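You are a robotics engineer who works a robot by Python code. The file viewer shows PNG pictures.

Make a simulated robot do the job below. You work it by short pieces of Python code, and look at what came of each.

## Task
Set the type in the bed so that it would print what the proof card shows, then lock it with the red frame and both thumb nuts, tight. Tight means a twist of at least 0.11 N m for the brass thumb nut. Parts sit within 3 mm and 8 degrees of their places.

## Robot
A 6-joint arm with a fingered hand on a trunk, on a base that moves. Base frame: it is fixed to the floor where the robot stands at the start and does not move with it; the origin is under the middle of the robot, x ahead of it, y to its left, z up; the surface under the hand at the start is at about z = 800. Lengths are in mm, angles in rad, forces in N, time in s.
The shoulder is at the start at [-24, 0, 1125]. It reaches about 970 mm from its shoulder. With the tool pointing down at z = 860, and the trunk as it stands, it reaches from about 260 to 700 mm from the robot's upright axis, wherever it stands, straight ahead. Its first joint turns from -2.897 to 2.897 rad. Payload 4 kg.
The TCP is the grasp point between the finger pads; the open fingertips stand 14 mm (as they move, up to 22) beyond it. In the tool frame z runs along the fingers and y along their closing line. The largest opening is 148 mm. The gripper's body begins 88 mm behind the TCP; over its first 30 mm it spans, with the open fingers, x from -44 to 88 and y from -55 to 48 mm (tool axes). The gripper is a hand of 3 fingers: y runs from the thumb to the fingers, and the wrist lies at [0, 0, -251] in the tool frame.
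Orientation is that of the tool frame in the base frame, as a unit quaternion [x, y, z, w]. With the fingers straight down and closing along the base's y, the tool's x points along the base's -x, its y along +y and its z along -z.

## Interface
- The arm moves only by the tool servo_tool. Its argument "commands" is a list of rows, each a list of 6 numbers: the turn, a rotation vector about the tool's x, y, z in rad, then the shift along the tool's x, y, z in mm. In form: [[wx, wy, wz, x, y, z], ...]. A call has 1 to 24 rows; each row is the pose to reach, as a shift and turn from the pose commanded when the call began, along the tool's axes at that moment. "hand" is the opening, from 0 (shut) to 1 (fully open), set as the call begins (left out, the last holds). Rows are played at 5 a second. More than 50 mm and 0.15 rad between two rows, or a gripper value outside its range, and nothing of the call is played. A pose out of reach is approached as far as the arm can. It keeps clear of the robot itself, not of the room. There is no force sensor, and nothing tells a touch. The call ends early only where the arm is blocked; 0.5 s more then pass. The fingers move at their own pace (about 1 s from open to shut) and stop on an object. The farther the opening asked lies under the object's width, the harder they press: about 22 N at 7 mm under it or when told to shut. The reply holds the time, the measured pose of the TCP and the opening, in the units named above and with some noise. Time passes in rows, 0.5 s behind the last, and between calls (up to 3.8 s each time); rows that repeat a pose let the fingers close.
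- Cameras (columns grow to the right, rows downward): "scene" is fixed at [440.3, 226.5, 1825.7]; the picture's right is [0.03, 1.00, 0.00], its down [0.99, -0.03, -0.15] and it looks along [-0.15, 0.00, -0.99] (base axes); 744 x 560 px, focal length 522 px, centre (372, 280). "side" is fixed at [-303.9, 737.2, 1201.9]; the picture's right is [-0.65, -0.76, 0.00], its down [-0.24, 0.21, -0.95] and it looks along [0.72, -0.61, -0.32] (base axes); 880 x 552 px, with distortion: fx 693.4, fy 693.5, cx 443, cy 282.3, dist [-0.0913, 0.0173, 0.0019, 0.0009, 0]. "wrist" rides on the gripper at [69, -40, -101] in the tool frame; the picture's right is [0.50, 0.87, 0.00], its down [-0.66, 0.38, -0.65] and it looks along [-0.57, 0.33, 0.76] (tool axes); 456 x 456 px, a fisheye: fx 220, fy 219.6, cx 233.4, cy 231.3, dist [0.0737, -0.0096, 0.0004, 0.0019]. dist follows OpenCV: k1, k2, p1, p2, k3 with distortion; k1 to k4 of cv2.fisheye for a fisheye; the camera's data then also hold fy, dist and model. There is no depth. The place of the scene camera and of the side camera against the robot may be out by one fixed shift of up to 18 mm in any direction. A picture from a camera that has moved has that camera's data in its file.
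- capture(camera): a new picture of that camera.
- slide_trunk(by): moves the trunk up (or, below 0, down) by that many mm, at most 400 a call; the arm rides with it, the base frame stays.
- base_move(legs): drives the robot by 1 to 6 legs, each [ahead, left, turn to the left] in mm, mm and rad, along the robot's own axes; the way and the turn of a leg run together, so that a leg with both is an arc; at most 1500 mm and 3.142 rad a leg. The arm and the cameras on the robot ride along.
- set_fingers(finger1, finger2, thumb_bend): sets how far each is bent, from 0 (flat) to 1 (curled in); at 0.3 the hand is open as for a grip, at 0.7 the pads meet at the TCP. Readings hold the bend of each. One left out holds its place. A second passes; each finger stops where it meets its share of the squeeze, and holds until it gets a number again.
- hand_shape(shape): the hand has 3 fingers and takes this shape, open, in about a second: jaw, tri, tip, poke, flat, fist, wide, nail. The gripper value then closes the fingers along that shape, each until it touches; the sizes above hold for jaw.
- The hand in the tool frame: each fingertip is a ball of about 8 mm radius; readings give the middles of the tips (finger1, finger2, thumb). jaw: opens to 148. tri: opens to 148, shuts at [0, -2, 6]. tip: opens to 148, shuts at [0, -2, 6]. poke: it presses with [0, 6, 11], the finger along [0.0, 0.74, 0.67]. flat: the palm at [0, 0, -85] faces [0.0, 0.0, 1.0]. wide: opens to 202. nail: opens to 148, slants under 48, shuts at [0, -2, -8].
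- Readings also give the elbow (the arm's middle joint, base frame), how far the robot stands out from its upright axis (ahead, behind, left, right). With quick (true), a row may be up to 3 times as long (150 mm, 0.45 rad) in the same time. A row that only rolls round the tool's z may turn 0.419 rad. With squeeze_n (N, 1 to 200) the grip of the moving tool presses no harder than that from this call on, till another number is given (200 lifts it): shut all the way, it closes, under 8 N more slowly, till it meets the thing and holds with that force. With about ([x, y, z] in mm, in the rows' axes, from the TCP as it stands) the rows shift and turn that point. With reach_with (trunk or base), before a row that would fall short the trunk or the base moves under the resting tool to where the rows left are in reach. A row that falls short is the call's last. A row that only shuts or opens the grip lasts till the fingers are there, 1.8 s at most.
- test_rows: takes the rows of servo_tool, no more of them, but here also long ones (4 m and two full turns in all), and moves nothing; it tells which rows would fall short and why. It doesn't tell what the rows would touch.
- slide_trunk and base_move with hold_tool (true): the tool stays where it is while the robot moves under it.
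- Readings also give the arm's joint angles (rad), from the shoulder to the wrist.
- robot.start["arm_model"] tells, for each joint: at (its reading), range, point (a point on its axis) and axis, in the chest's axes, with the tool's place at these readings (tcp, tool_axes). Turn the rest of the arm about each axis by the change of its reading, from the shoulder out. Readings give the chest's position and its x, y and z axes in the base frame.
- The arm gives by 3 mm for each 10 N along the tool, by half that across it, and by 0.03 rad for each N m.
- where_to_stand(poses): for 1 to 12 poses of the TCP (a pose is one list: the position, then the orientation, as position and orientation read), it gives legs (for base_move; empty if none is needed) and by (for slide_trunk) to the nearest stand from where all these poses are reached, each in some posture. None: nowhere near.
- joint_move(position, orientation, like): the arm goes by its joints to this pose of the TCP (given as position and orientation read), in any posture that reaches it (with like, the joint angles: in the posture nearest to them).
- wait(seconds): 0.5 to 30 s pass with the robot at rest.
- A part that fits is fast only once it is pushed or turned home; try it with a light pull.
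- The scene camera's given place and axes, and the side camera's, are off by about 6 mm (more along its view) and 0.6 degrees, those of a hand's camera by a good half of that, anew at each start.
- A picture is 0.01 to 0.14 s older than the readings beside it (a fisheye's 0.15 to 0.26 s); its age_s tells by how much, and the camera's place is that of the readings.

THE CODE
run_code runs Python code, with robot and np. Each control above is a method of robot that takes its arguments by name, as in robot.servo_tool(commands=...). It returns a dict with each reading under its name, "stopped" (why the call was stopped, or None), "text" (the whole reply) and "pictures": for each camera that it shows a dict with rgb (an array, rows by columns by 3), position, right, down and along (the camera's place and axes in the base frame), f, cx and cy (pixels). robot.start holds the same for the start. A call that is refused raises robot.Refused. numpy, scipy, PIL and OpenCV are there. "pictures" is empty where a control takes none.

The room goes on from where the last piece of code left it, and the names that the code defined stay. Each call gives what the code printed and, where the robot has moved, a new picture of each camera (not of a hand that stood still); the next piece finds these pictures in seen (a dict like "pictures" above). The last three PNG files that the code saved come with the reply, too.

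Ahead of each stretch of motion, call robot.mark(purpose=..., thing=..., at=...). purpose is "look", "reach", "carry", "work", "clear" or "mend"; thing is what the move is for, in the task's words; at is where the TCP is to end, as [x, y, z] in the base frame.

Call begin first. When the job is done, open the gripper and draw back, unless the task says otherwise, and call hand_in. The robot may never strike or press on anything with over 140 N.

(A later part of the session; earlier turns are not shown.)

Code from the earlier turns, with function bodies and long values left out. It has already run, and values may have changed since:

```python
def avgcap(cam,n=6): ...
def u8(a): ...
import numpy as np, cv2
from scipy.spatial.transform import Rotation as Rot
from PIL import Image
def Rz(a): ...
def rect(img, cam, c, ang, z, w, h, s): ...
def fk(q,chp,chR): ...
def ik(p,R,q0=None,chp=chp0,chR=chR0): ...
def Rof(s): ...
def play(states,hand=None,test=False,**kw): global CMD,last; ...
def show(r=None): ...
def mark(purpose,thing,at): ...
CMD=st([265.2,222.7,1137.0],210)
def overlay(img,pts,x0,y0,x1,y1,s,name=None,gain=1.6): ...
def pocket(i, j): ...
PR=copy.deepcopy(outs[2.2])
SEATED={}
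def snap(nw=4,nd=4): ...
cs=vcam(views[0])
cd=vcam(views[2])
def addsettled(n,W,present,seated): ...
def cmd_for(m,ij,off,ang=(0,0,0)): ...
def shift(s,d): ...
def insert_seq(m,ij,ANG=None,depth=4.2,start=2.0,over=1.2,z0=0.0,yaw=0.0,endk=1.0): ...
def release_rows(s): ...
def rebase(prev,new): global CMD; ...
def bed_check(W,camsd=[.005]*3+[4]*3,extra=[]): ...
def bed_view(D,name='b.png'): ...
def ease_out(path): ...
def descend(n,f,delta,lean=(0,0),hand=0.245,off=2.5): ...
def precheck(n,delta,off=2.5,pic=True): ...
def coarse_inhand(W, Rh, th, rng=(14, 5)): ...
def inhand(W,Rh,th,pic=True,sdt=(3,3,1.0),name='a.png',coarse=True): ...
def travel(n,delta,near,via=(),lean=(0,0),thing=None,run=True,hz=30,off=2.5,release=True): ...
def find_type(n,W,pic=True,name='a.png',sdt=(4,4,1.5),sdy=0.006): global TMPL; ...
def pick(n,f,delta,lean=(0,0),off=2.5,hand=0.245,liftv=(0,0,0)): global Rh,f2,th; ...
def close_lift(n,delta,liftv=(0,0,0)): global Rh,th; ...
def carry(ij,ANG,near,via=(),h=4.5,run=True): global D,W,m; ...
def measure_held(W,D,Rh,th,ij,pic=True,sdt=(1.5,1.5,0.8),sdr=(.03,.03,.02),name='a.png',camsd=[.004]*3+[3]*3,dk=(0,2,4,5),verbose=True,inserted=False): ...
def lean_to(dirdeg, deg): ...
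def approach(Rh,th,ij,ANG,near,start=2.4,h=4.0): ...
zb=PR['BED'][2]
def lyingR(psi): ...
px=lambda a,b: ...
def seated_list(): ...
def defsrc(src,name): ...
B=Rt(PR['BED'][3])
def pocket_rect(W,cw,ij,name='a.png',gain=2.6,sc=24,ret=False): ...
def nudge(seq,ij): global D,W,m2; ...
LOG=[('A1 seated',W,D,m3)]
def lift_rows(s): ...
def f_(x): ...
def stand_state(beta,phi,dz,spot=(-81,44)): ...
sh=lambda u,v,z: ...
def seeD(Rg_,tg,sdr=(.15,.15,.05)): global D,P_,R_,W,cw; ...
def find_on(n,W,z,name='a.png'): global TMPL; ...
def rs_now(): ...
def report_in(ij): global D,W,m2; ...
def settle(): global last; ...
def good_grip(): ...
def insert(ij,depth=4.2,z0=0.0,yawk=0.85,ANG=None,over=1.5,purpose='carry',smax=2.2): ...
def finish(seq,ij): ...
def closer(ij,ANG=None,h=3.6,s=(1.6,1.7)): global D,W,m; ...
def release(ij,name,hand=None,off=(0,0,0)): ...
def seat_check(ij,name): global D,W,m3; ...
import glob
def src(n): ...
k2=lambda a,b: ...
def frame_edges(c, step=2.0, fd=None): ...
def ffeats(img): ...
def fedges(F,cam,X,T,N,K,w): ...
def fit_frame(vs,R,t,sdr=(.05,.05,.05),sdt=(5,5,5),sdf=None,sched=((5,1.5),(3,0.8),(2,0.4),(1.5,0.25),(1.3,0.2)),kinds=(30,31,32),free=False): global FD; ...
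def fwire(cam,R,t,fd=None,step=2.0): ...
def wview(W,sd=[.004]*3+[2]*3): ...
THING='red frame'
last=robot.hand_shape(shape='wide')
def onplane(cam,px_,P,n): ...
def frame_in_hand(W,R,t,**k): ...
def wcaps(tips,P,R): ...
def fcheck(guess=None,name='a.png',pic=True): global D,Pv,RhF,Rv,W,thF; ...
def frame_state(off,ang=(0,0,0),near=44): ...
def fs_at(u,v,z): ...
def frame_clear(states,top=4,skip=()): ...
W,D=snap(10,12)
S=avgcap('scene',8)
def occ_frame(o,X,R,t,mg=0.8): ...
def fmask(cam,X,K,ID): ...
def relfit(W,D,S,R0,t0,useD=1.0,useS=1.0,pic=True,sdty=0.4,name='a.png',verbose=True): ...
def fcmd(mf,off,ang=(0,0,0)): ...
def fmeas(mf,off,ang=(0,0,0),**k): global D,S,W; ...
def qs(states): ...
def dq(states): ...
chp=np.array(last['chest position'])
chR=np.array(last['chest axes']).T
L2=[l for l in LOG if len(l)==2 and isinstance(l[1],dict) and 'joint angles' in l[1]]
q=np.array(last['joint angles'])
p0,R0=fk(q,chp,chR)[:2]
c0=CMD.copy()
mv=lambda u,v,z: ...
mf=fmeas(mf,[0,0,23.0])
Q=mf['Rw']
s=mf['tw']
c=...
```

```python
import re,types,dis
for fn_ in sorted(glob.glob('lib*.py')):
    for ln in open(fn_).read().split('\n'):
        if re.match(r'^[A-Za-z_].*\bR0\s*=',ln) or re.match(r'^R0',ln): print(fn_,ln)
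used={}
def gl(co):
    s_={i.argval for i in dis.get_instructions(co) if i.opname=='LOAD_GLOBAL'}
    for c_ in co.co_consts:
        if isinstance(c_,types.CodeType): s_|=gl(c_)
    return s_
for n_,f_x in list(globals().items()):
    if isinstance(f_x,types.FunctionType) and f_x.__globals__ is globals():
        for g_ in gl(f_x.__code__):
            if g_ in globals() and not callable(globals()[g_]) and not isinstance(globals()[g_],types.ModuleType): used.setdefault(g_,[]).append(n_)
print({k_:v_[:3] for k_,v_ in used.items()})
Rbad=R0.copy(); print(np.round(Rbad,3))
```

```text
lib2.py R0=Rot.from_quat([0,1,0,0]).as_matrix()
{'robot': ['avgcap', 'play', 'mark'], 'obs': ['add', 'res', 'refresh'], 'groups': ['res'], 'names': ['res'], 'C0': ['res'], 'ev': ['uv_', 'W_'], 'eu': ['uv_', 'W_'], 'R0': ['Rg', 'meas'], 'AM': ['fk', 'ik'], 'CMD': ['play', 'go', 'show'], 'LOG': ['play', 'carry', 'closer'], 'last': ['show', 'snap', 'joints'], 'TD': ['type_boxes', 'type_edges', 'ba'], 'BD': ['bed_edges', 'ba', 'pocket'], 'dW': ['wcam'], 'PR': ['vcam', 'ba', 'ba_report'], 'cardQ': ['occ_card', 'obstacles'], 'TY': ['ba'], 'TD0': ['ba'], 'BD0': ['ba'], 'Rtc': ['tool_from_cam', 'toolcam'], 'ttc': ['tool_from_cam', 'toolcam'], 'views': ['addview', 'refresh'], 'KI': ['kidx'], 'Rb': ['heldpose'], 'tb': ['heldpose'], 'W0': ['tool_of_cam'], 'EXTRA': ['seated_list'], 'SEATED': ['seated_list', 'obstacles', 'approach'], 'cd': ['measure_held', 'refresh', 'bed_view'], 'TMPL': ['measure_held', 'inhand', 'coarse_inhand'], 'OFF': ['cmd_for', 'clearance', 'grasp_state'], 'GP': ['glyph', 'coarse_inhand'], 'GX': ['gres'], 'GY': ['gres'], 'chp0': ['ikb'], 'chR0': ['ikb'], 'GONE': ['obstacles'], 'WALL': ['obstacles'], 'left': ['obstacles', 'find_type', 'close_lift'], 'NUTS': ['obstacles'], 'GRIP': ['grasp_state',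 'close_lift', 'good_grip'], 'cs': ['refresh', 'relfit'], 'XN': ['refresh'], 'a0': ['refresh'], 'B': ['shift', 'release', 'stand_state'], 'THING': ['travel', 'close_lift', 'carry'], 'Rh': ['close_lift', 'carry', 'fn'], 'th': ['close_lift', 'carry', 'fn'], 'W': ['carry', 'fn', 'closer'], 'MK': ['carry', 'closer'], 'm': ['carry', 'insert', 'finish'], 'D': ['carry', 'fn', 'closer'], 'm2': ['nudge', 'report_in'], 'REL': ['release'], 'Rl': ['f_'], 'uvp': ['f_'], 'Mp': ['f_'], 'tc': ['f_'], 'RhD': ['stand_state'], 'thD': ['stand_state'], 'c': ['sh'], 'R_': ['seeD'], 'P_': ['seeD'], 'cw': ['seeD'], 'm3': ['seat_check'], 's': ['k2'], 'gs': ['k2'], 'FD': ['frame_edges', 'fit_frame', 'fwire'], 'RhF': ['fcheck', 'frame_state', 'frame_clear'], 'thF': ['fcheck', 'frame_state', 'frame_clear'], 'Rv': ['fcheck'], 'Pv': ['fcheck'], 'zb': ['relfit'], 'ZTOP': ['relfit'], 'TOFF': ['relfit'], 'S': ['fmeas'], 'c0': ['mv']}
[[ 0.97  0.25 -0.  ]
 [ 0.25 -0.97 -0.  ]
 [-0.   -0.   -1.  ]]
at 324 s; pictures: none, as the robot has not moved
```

```python
dt_=Rof(CMD).T@(CMD-c0)[:3]
R0=Rot.from_quat([0,1,0,0]).as_matrix()
CMD=c0+np.r_[Rof(c0)@dt_,0,0,0]; print('true shift',(CMD-c0)[:3]@B); show()
c0=CMD.copy(); mark('mend',THING,mv(0.7,0.9,1.7))
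play([mv(0,0,1.5),mv(0.55,0.75,1.8)])
mf=fmeas(mf,[0,0,25.0],ang=(0,1.2,0)); print({k:np.round(v,1).tolist() for k,v in mf['to'].items()})
```

```text
true shift [-0.21 -0.43 -3.9 ]
t 323.7 cmd [306.27  85.44 846.87  44.41  -0.1    0.21] meas-cmd [-1.37  0.46  1.43 -0.16 -0.07 -0.69] gap 139.0 tips [[69.5, 37.9, 5.5], [-70.3, 37.6, 6.4], [0.3, -66.4, 8.4]] q [0.26, 0.428, 0.0, 2.335, 0.138, 0.248, 0.929] chest [-65.8, 176.8, 1128.6]
t 325.0 cmd [307.13  85.09 848.67  44.41  -0.1    0.21] meas-cmd [-2.53 -0.79 -1.57 -0.16 -0.02 -0.22] gap 139.0 tips [[69.5, 37.9, 5.5], [-70.3, 37.6, 6.4], [0.3, -66.4, 8.4]] q [0.262, 0.426, 0.0, 2.327, 0.127, 0.264, 0.937] chest [-65.5, 176.8, 1128.6]
frame off [-0.23 -0.31 25.22] ang [-0.43  1.52  0.15] sd [0.11 0.09 0.07] [0.06 0.04 0.07] | vis-cmd [-0.93  1.27  1.07 -0.11  0.16 -0.36]
  res [(438, 0.17), (450, 0.06), (125, 0.34)] types 605 0.12 in hand [-0.36 38.73  3.57]
{(0, 0): [0.0, 0.0], (0, 1): [0.0, 0.0], (0, 2): [0.1, 0.3], (0, 3): [0.2, 0.2], (0, 4): [-0.1, 0.1], (0, 5): [-0.0, 0.3], (1, 0): [0.1, -0.0], (1, 1): [-0.0, 0.1], (1, 2): [0.1, -0.0], (1, 3): [-0.1, 0.3], (1, 4): [-0.1, 0.2], (1, 5): [-0.2, 0.1], (2, 0): [-0.0, 0.1], (2, 1): [-0.2, -0.1], (2, 2): [-0.1, -0.3], (2, 3): [-0.3, -0.1], (2, 4): [-0.2, 0.0], (2, 5): [0.1, -0.1]}
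at 325 s; pictures: scene, wrist, side, a.png
```

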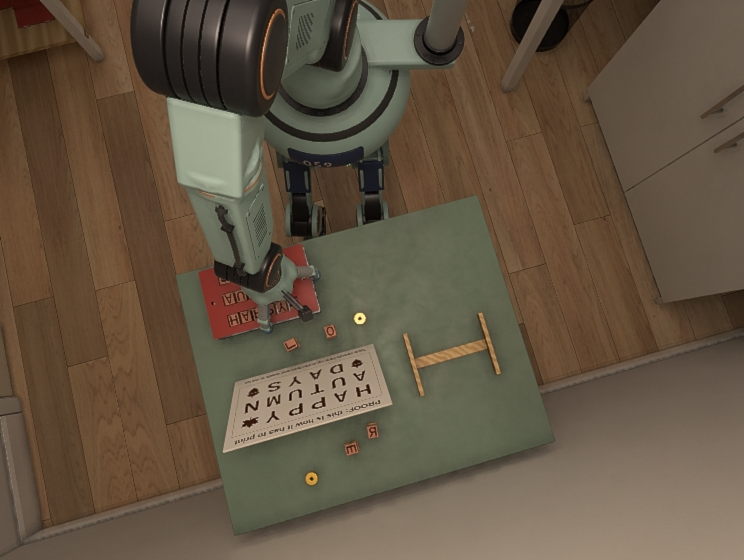

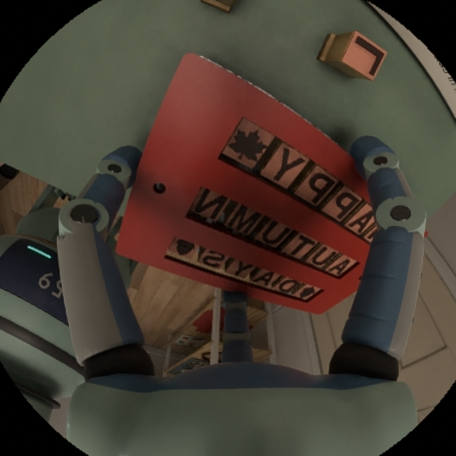

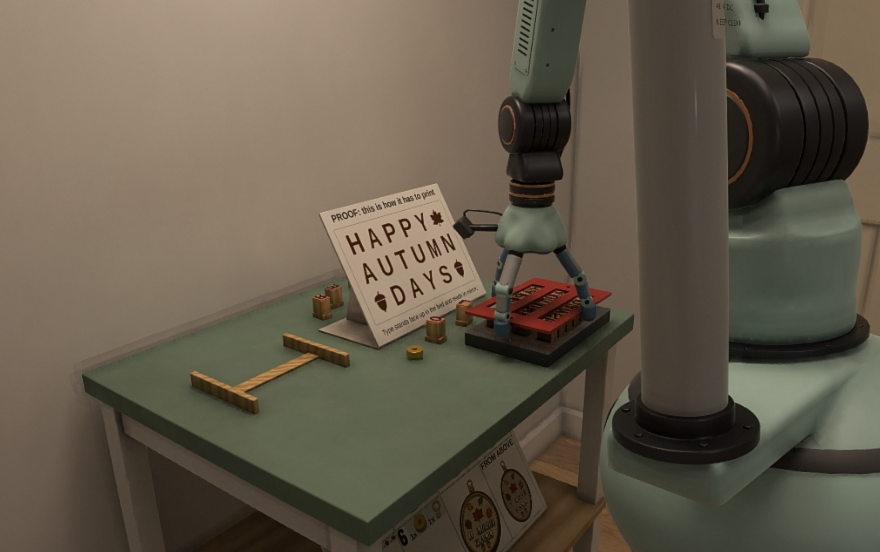

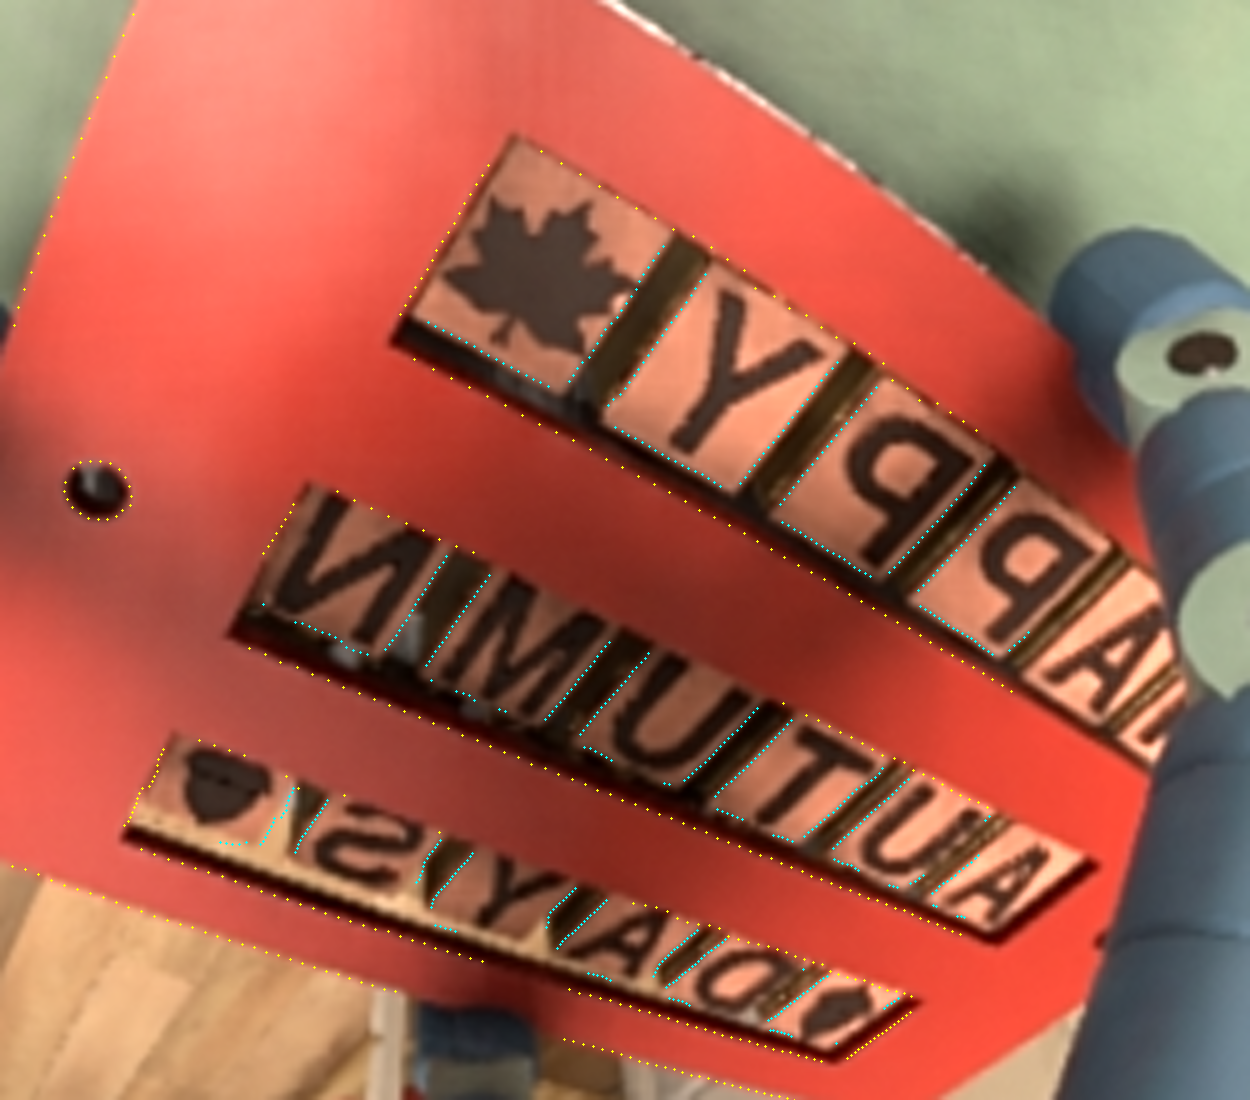

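```python
c0=CMD.copy(); mark('carry',THING,mv(0,0,-24.5))
play([mv(0.1,0.25,-0.8),mv(0.1,0.25,-2.0),mv(0.1,0.25,-3.4),mv(0.1,0.25,-4.4)])
mf=fmeas(mf,[0,0,21.0],ang=(0,1.5,0)); print({k:np.round(v,1).tolist() for k,v in mf['to'].items()})
c=cd.proj(PR['BED'][:3]+[0,0,20]).astype(int)
_=overlay(D['rgb'],[(fwire(cd,mf['Rw'],mf['tw'],step=10),(0,255,255))],c[0]-85,c[1]-50,c[0]+85,c[1]+55,7,'b.png',gain=2)
```

```text
t 326.6 cmd [307.4   85.05 844.27  44.41  -0.1    0.21] meas-cmd [-1.9  -0.45  1.33 -0.05 -0.14 -0.12] gap 139.0 tips [[69.5, 37.9, 5.5], [-70.3, 37.6, 6.4], [0.3, -66.4, 8.4]] q [0.257, 0.435, 0.0, 2.325, 0.108, 0.253, 0.96] chest [-65.7, 176.9, 1128.6]
frame off [ 0.27  0.41 23.11] ang [-0.57  0.45  0.18] sd [0.11 0.09 0.07] [0.06 0.04 0.07] | vis-cmd [-0.39  1.16  2.4  -0.17 -0.15 -0.25]
  res [(433, 0.18), (446, 0.08), (141, 0.61)] types 689 0.12 in hand [-0.34 38.89  2.78]
{(0, 0): [0.0, 0.0], (0, 1): [0.0, 0.0], (0, 2): [0.1, 0.2], (0, 3): [0.2, 0.1], (0, 4): [-0.1, 0.1], (0, 5): [-0.0, 0.3], (1, 0): [0.0, -0.0], (1, 1): [-0.0, -0.1], (1, 2): [0.3, -0.5], (1, 3): [-0.1, 0.1], (1, 4): [-0.1, 0.0], (1, 5): [-0.3, 0.0], (2, 0): [-0.0, 0.1], (2, 1): [-0.1, 0.1], (2, 2): [-0.1, 0.2], (2, 3): [-0.3, 0.2], (2, 4): [-0.3, -0.0], (2, 5): [-0.4, 0.2]}
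at 327 s; pictures: scene, wrist, side, a.png, b.png
```

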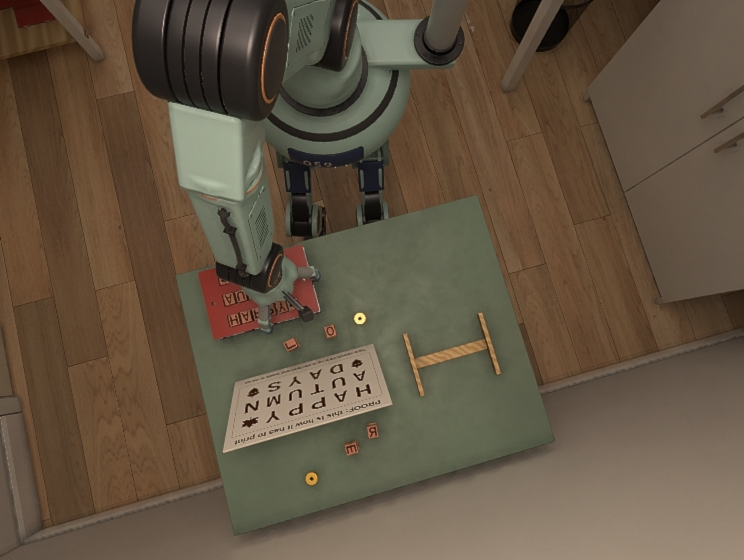

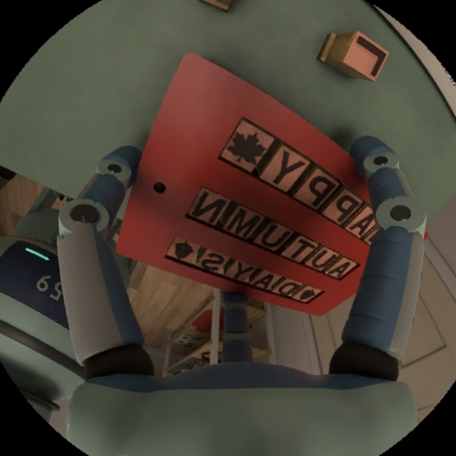

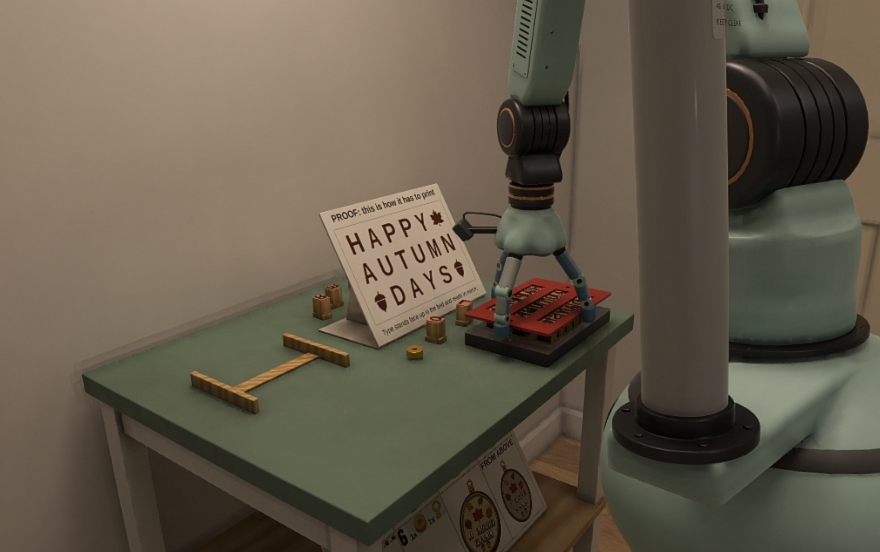

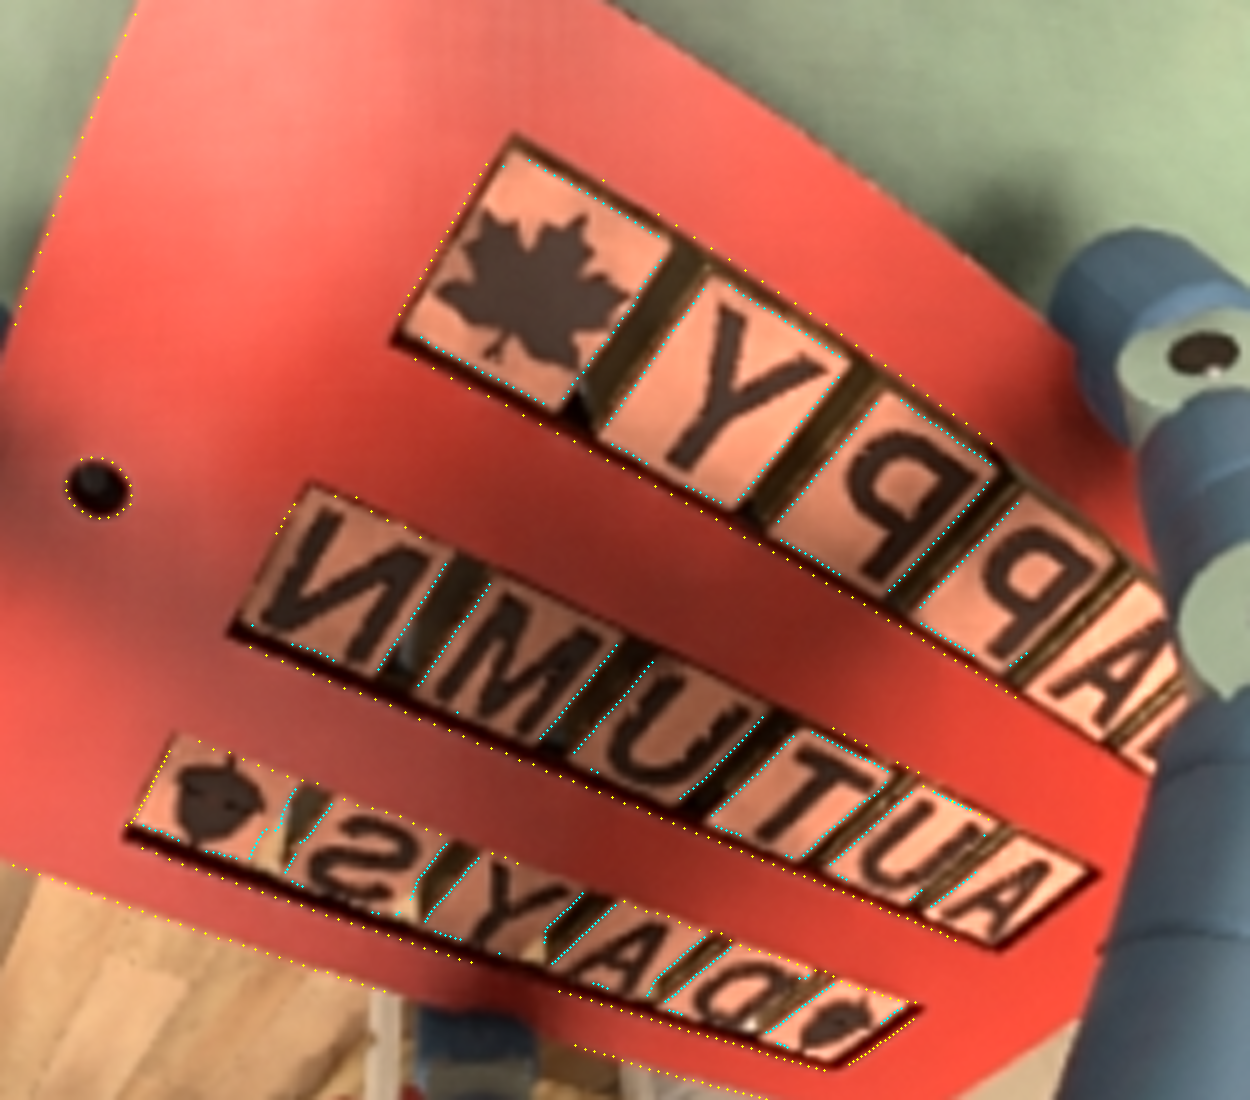

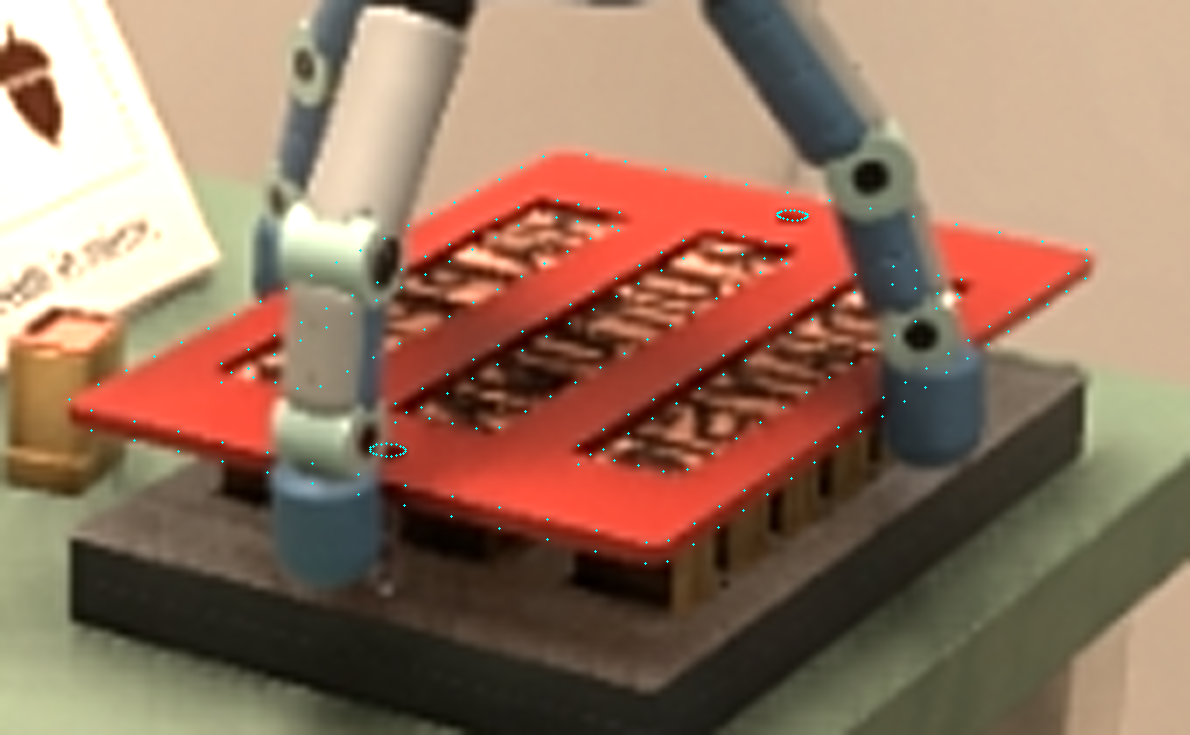

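```python
W,D=snap(24,10); mf=relfit(W,D,S,mf['Rw'],mf['tw'],pic=False)
def frect(W,mf,z=25.6,s=9,g=2.3,w=146,h=112,lines=True):
    im=u8(255*np.clip(g*rect(W['rgb'],mf['cam'],PR['BED'][:3],np.radians(PR['BED'][3]-90),zb+z,w,h,s)/255,0,1)**0.8).copy()
    if lines:
        for k_ in SEATED:
            c_=(pocket(*k_)-PR['BED'][:3])@B
            for a in(-8.5,8.5):
                for b in(-10,10): cv2.circle(im,(int((c_[0]+a+w/2)*s),int((h/2-c_[1]-b)*s)),2,(0,255,255),-1)
    return im
Image.fromarray(frect(W,mf)).save('a.png')
```

```text
frame off [ 0.27  0.4  23.12] ang [-0.57  0.45  0.17] sd [0.11 0.09 0.07] [0.06 0.04 0.07] | vis-cmd [-0.4   1.16  2.39 -0.17 -0.15 -0.25]
  res [(430, 0.18), (445, 0.08), (141, 0.59)] types 692 0.12 in hand [-0.34 38.89  2.78]
at 327 s; pictures: a.png
```

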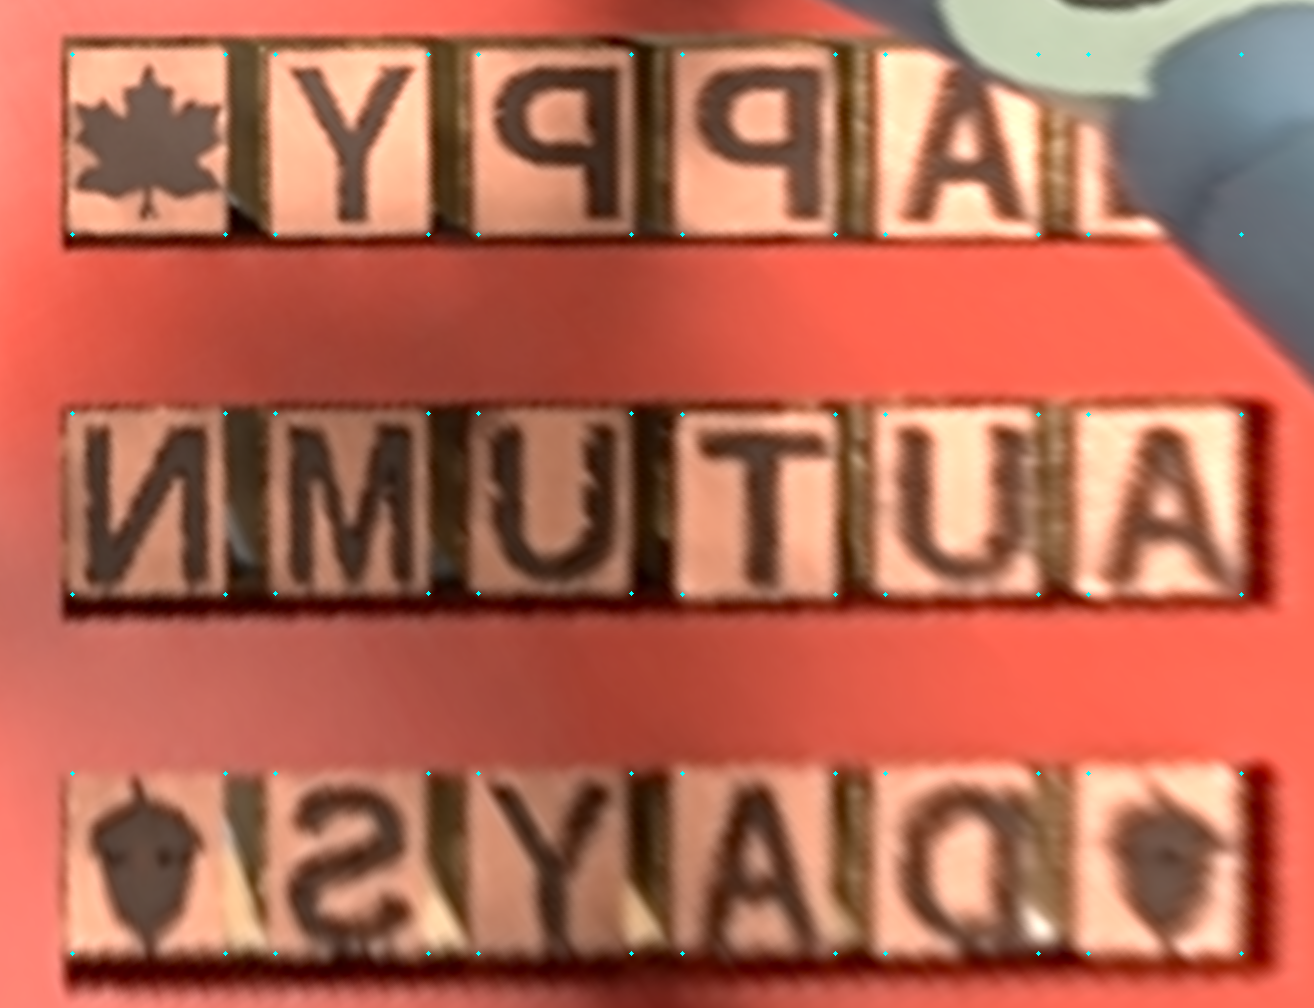

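```python
c0=CMD.copy(); mark('mend',THING,mv(0,0,-2.5))
def mvr(u,v,z,yaw=0,mf_=None):
    # shift, and turn about the frame's middle
    cf=(mf_ or mf)['tw']; dR=Rz(np.radians(yaw)); s_=c0.copy(); s_[:3]=cf+dR@(c0[:3]-cf)+B@[u,v,z]; s_[3]+=yaw; return s_
play([mvr(0,0,1.6),mvr(-0.2,-0.42,2.4,-0.28),mvr(-0.2,-0.42,1.6,-0.28),mvr(-0.2,-0.42,0.4,-0.28),mvr(-0.2,-0.42,-0.8,-0.28),mvr(-0.2,-0.42,-1.4,-0.28)])
mf=fmeas(mf,[0,0,21.0],ang=(-0.5,0.5,0),pic=False); print({k:np.round(v,1).tolist() for k,v in mf['to'].items()})
Image.fromarray(frect(W,mf)).save('a.png')
```

```text
t 328.5 cmd [307.12  85.18 842.87  44.13  -0.1    0.21] meas-cmd [-1.72 -0.28 -0.67 -0.23 -0.04  0.01] gap 139.0 tips [[69.5, 37.9, 5.5], [-70.3, 37.6, 6.4], [0.3, -66.4, 8.4]] q [0.258, 0.443, 0.0, 2.327, 0.133, 0.248, 0.942] chest [-65.5, 176.8, 1128.6]
frame off [-1.04  0.   19.13] ang [-0.44  1.5  -0.36] sd [0.1  0.1  0.08] [0.07 0.05 0.07] | vis-cmd [-0.99  1.92  0.77 -0.21  0.05 -0.63]
  res [(242, 0.14), (259, 0.07), (143, 0.16)] types 819 0.12 in hand [ 0.07 38.66  3.67]
{(0, 0): [0.0, 0.0], (0, 1): [0.0, 0.0], (0, 2): [0.3, -0.0], (0, 3): [0.4, 0.0], (0, 4): [0.0, -0.0], (0, 5): [0.1, 0.1], (1, 0): [0.1, -0.0], (1, 1): [0.2, -0.1], (1, 2): [0.2, -0.4], (1, 3): [-0.0, -0.0], (1, 4): [0.1, -0.1], (1, 5): [-0.0, -0.1], (2, 0): [0.0, -0.0], (2, 1): [-0.1, 0.1], (2, 2): [-0.2, 0.2], (2, 3): [-0.3, 0.1], (2, 4): [-0.1, -0.0], (2, 5): [0.1, 0.2]}
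at 329 s; pictures: scene, wrist, side, a.png
```

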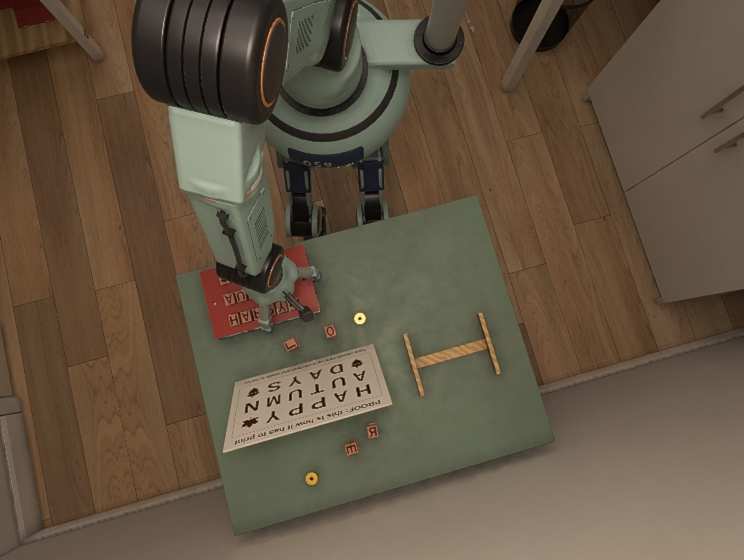

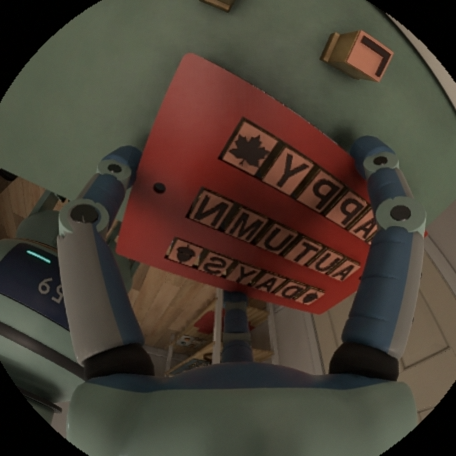

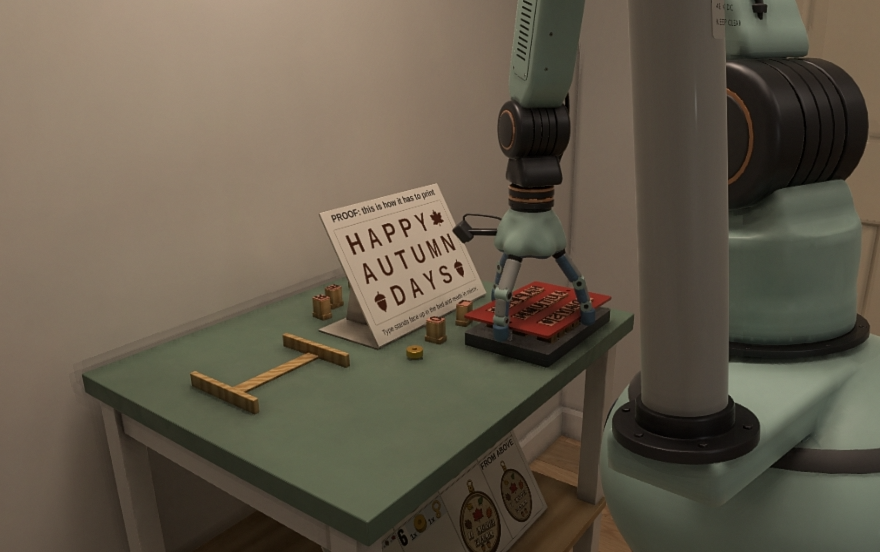

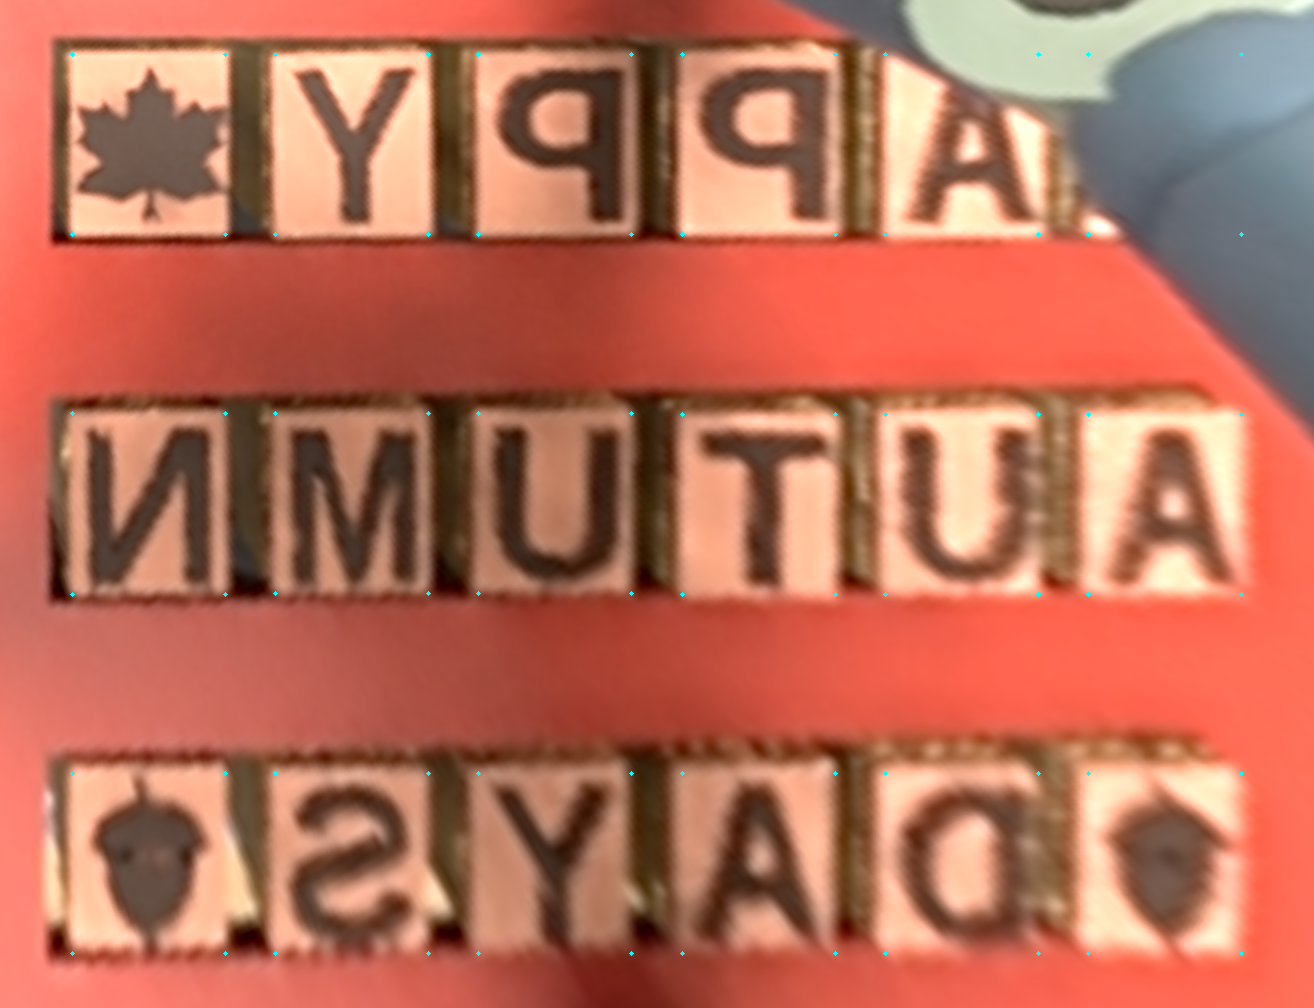

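```python
c0=CMD.copy(); mark('carry',THING,mv(1,0,-18.5))
play([mvr(0.85,0.0,-0.3,0.22),mvr(0.85,0.0,-0.7,0.22)])
mf=fmeas(mf,[0,0,18.4],ang=(-0.45,1.5,-0.1),pic=False)
def holes(mf):
    o=[]
    for sx in(1,-1):
        h=(mf['tw']+mf['Rw']@[sx*86,0,0]-PR['BED'][:3])@B; o.append(np.round(h-[sx*86,0,0],2))
    print('right hole',o[0],'left hole',o[1])
holes(mf); S=avgcap('scene',16)
pr=PR['BED'][:3]+B@[86,0,15]; pl=PR['BED'][:3]+B@[-86,0,15]
i1=u8(1.7*rect(S['rgb'],cs,pr,np.radians(PR['BED'][3]-90),zb+15,24,24,25)); i2=u8(3.5*rect(W['rgb'],mf['cam'],pl,np.radians(PR['BED'][3]-90),zb+15,24,24,25))
Image.fromarray(np.hstack([i2,i1])).save('a.png')
```

```text
t 329.5 cmd [307.19  84.33 842.17  44.35  -0.1    0.21] meas-cmd [-0.69  0.17 -0.67  0.01  0.18  0.04] gap 139.0 tips [[69.5, 37.9, 5.5], [-70.3, 37.6, 6.4], [0.3, -66.4, 8.4]] q [0.262, 0.447, 0.0, 2.323, 0.141, 0.248, 0.922] chest [-65.5, 176.8, 1128.6]
frame off [-0.41  0.45 18.02] ang [-0.37  1.64  0.11] sd [0.12 0.14 0.09] [0.07 0.05 0.08] | vis-cmd [ 1.05  2.65  1.38 -0.02  0.18 -0.22]
  res [(209, 0.17), (261, 0.08), (144, 0.29)] types 529 0.14 in hand [-1.75 38.66  4.53]
right hole [-0.45  0.6  15.56] left hole [-0.38  0.29 20.49]
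at 330 s; pictures: scene, wrist, side, a.png
```

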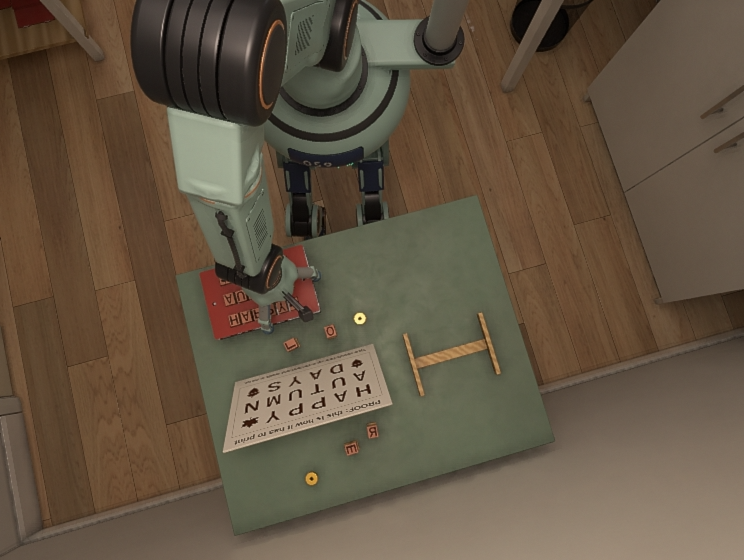

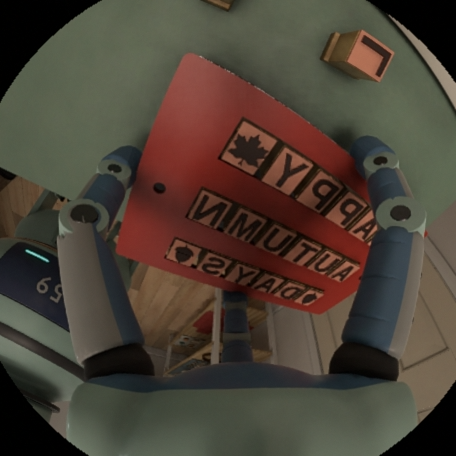

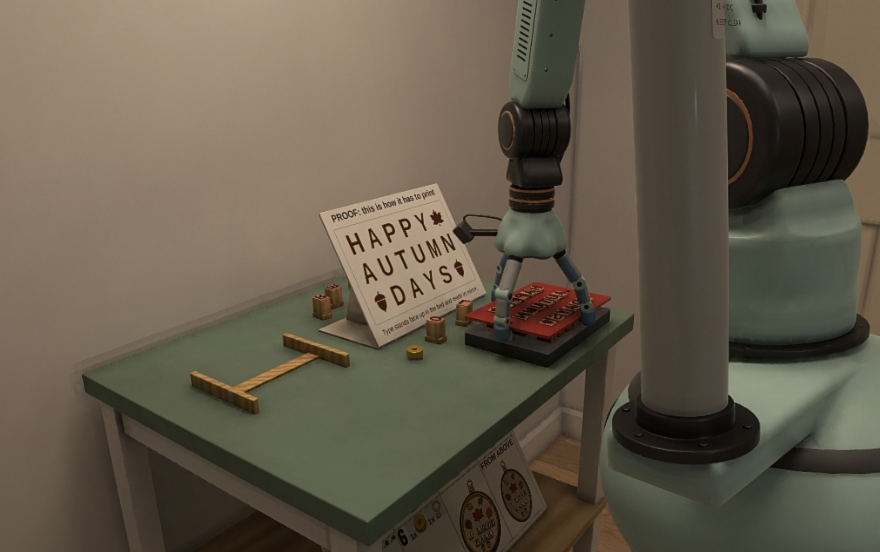

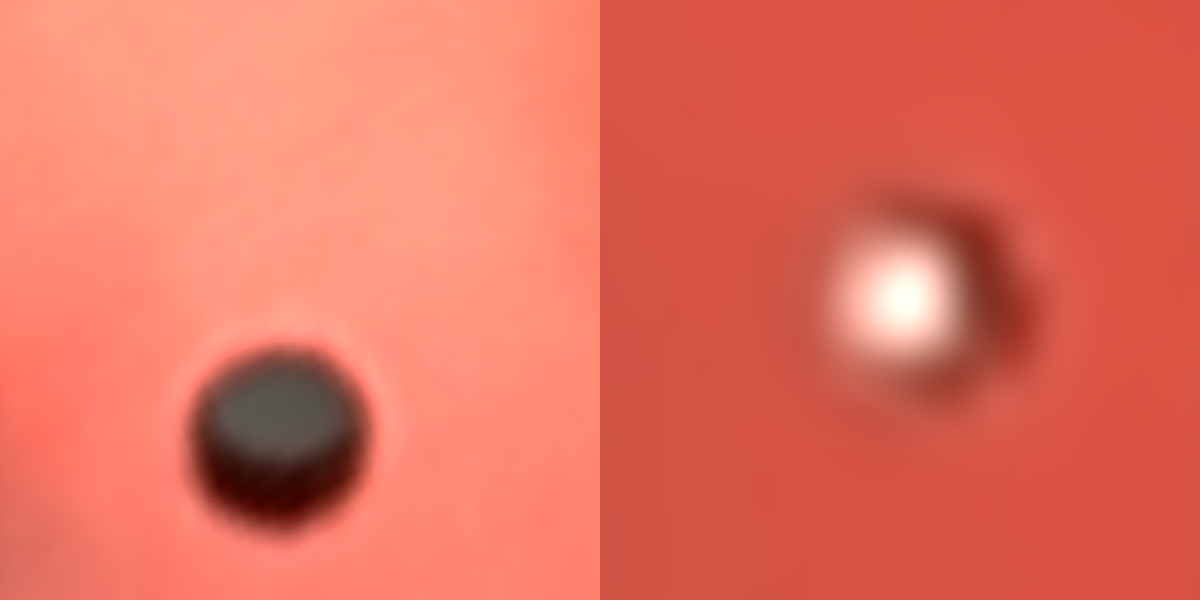

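```python
code=open('lib10.py').read()
code=code.replace("name='a.png',verbose=True):","name='a.png',verbose=True,inh=None):")
code=code.replace("P,R=tool_of_cam(cam0); F=","""P,R=tool_of_cam(cam0)
    if inh is not None: cam0.t=cam0.t+(t0-R@inh-P); P,R=tool_of_cam(cam0)
    F=""").replace("for w,sig in ((3.5,1.2),(2.5,0.6),","for w,sig in ((2.0,0.6),(1.8,0.5),")
open('lib10.py','w').write(code); exec(code)
INH=np.array([-0.2,38.7,3.6])
for uD,uS in((1,1),(1,0),(0,0)):
    mf2=relfit(W,D,S,mf['Rw'],mf['tw'],uD,uS,pic=(uS==1),inh=INH); holes(mf2)
    if uS==1: mf=mf2
```

```text
frame off [-0.39  0.19 18.18] ang [-0.48  1.6   0.05] sd [0.11 0.09 0.08] [0.07 0.05 0.07] | vis-cmd [-0.91  2.03  0.76  0.07  0.09 -0.72]
  res [(247, 0.16), (258, 0.09), (145, 0.25)] types 801 0.12 in hand [-0.04 38.55  3.9 ]
right hole [-0.42  0.26 15.77] left hole [-0.36  0.13 20.59]
frame off [-0.38  0.08 18.2 ] ang [-0.49  1.61  0.01] sd [0.14 0.11 0.08] [0.07 0.05 0.09] | vis-cmd [-0.98  2.    0.77  0.05  0.07 -0.69]
  res [(246, 0.16), (258, 0.09)] types 802 0.12 in hand [-0.06 38.55  3.9 ]
right hole [-0.42  0.08 15.79] left hole [-0.35  0.08 20.61]
frame off [-0.48 -0.1  17.97] ang [-1.23  1.76 -0.24] sd [0.17 0.18 0.27] [0.21 0.18 0.14] | vis-cmd [-0.78  2.12  1.   -0.2   0.1  -0.19]
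  res [(285, 0.17)] types 804 0.12 in hand [-0.27 38.53  4.26]
right hole [-0.52 -0.48 15.33] left hole [-0.44  0.28 20.61]
at 330 s; pictures: a.png
```

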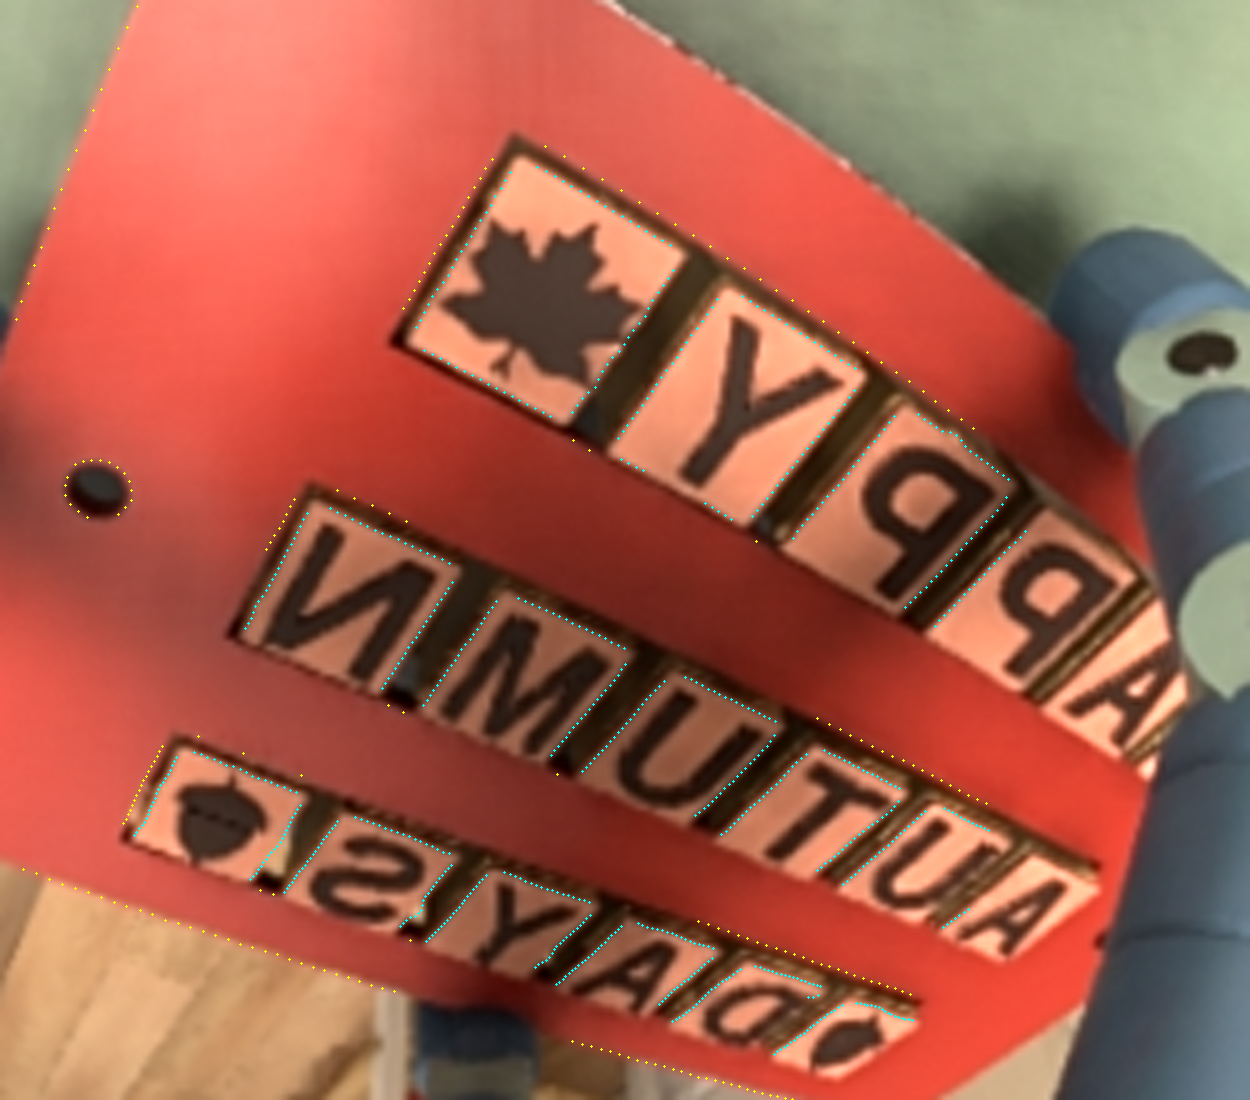

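```python
c0=CMD.copy()
play([mv(0.3,-0.1,-0.6),mv(0.3,-0.1,-2.2),mv(0.3,-0.1,-4.2),mv(0.3,-0.1,-6.2),mv(0.3,-0.1,-7.7),mv(0.3,-0.1,-8.1)])
mf=fmeas(mf,[-0.1,0,10.1],ang=(-0.45,1.6,0),pic=False,inh=INH); holes(mf)
c=cd.proj(PR['BED'][:3]+[0,0,20]).astype(int)
_=overlay(D['rgb'],[(fwire(cd,mf['Rw'],mf['tw'],step=10),(0,255,255))],c[0]-85,c[1]-50,c[0]+85,c[1]+55,7,'b.png',gain=2)
_=overlay(W['rgb'],[],90,90,390,320,4,'a.png',gain=2.2)
```

```text
t 331.4 cmd [307.17  84.01 834.07  44.35  -0.1    0.21] meas-cmd [-1.37 -0.41  0.03  0.01  0.18  0.04] gap 139.0 tips [[69.5, 37.9, 5.5], [-70.3, 37.6, 6.4], [0.3, -66.4, 8.4]] q [0.262, 0.469, 0.0, 2.321, 0.154, 0.229, 0.909] chest [-65.5, 176.8, 1128.6]
frame off [ 0.28  0.13 10.36] ang [-0.47  1.64  0.15] sd [0.11 0.1  0.09] [0.09 0.06 0.07] | vis-cmd [-0.86  1.89  0.85  0.03  0.1  -0.4 ]
  res [(124, 0.23), (240, 0.11), (148, 0.17)] types 781 0.13 in hand [ 0.03 38.78  3.66]
right hole [0.24 0.34 7.9 ] left hole [ 0.32 -0.09 12.81]
at 331 s; pictures: scene, wrist, side, b.png, a.png
```

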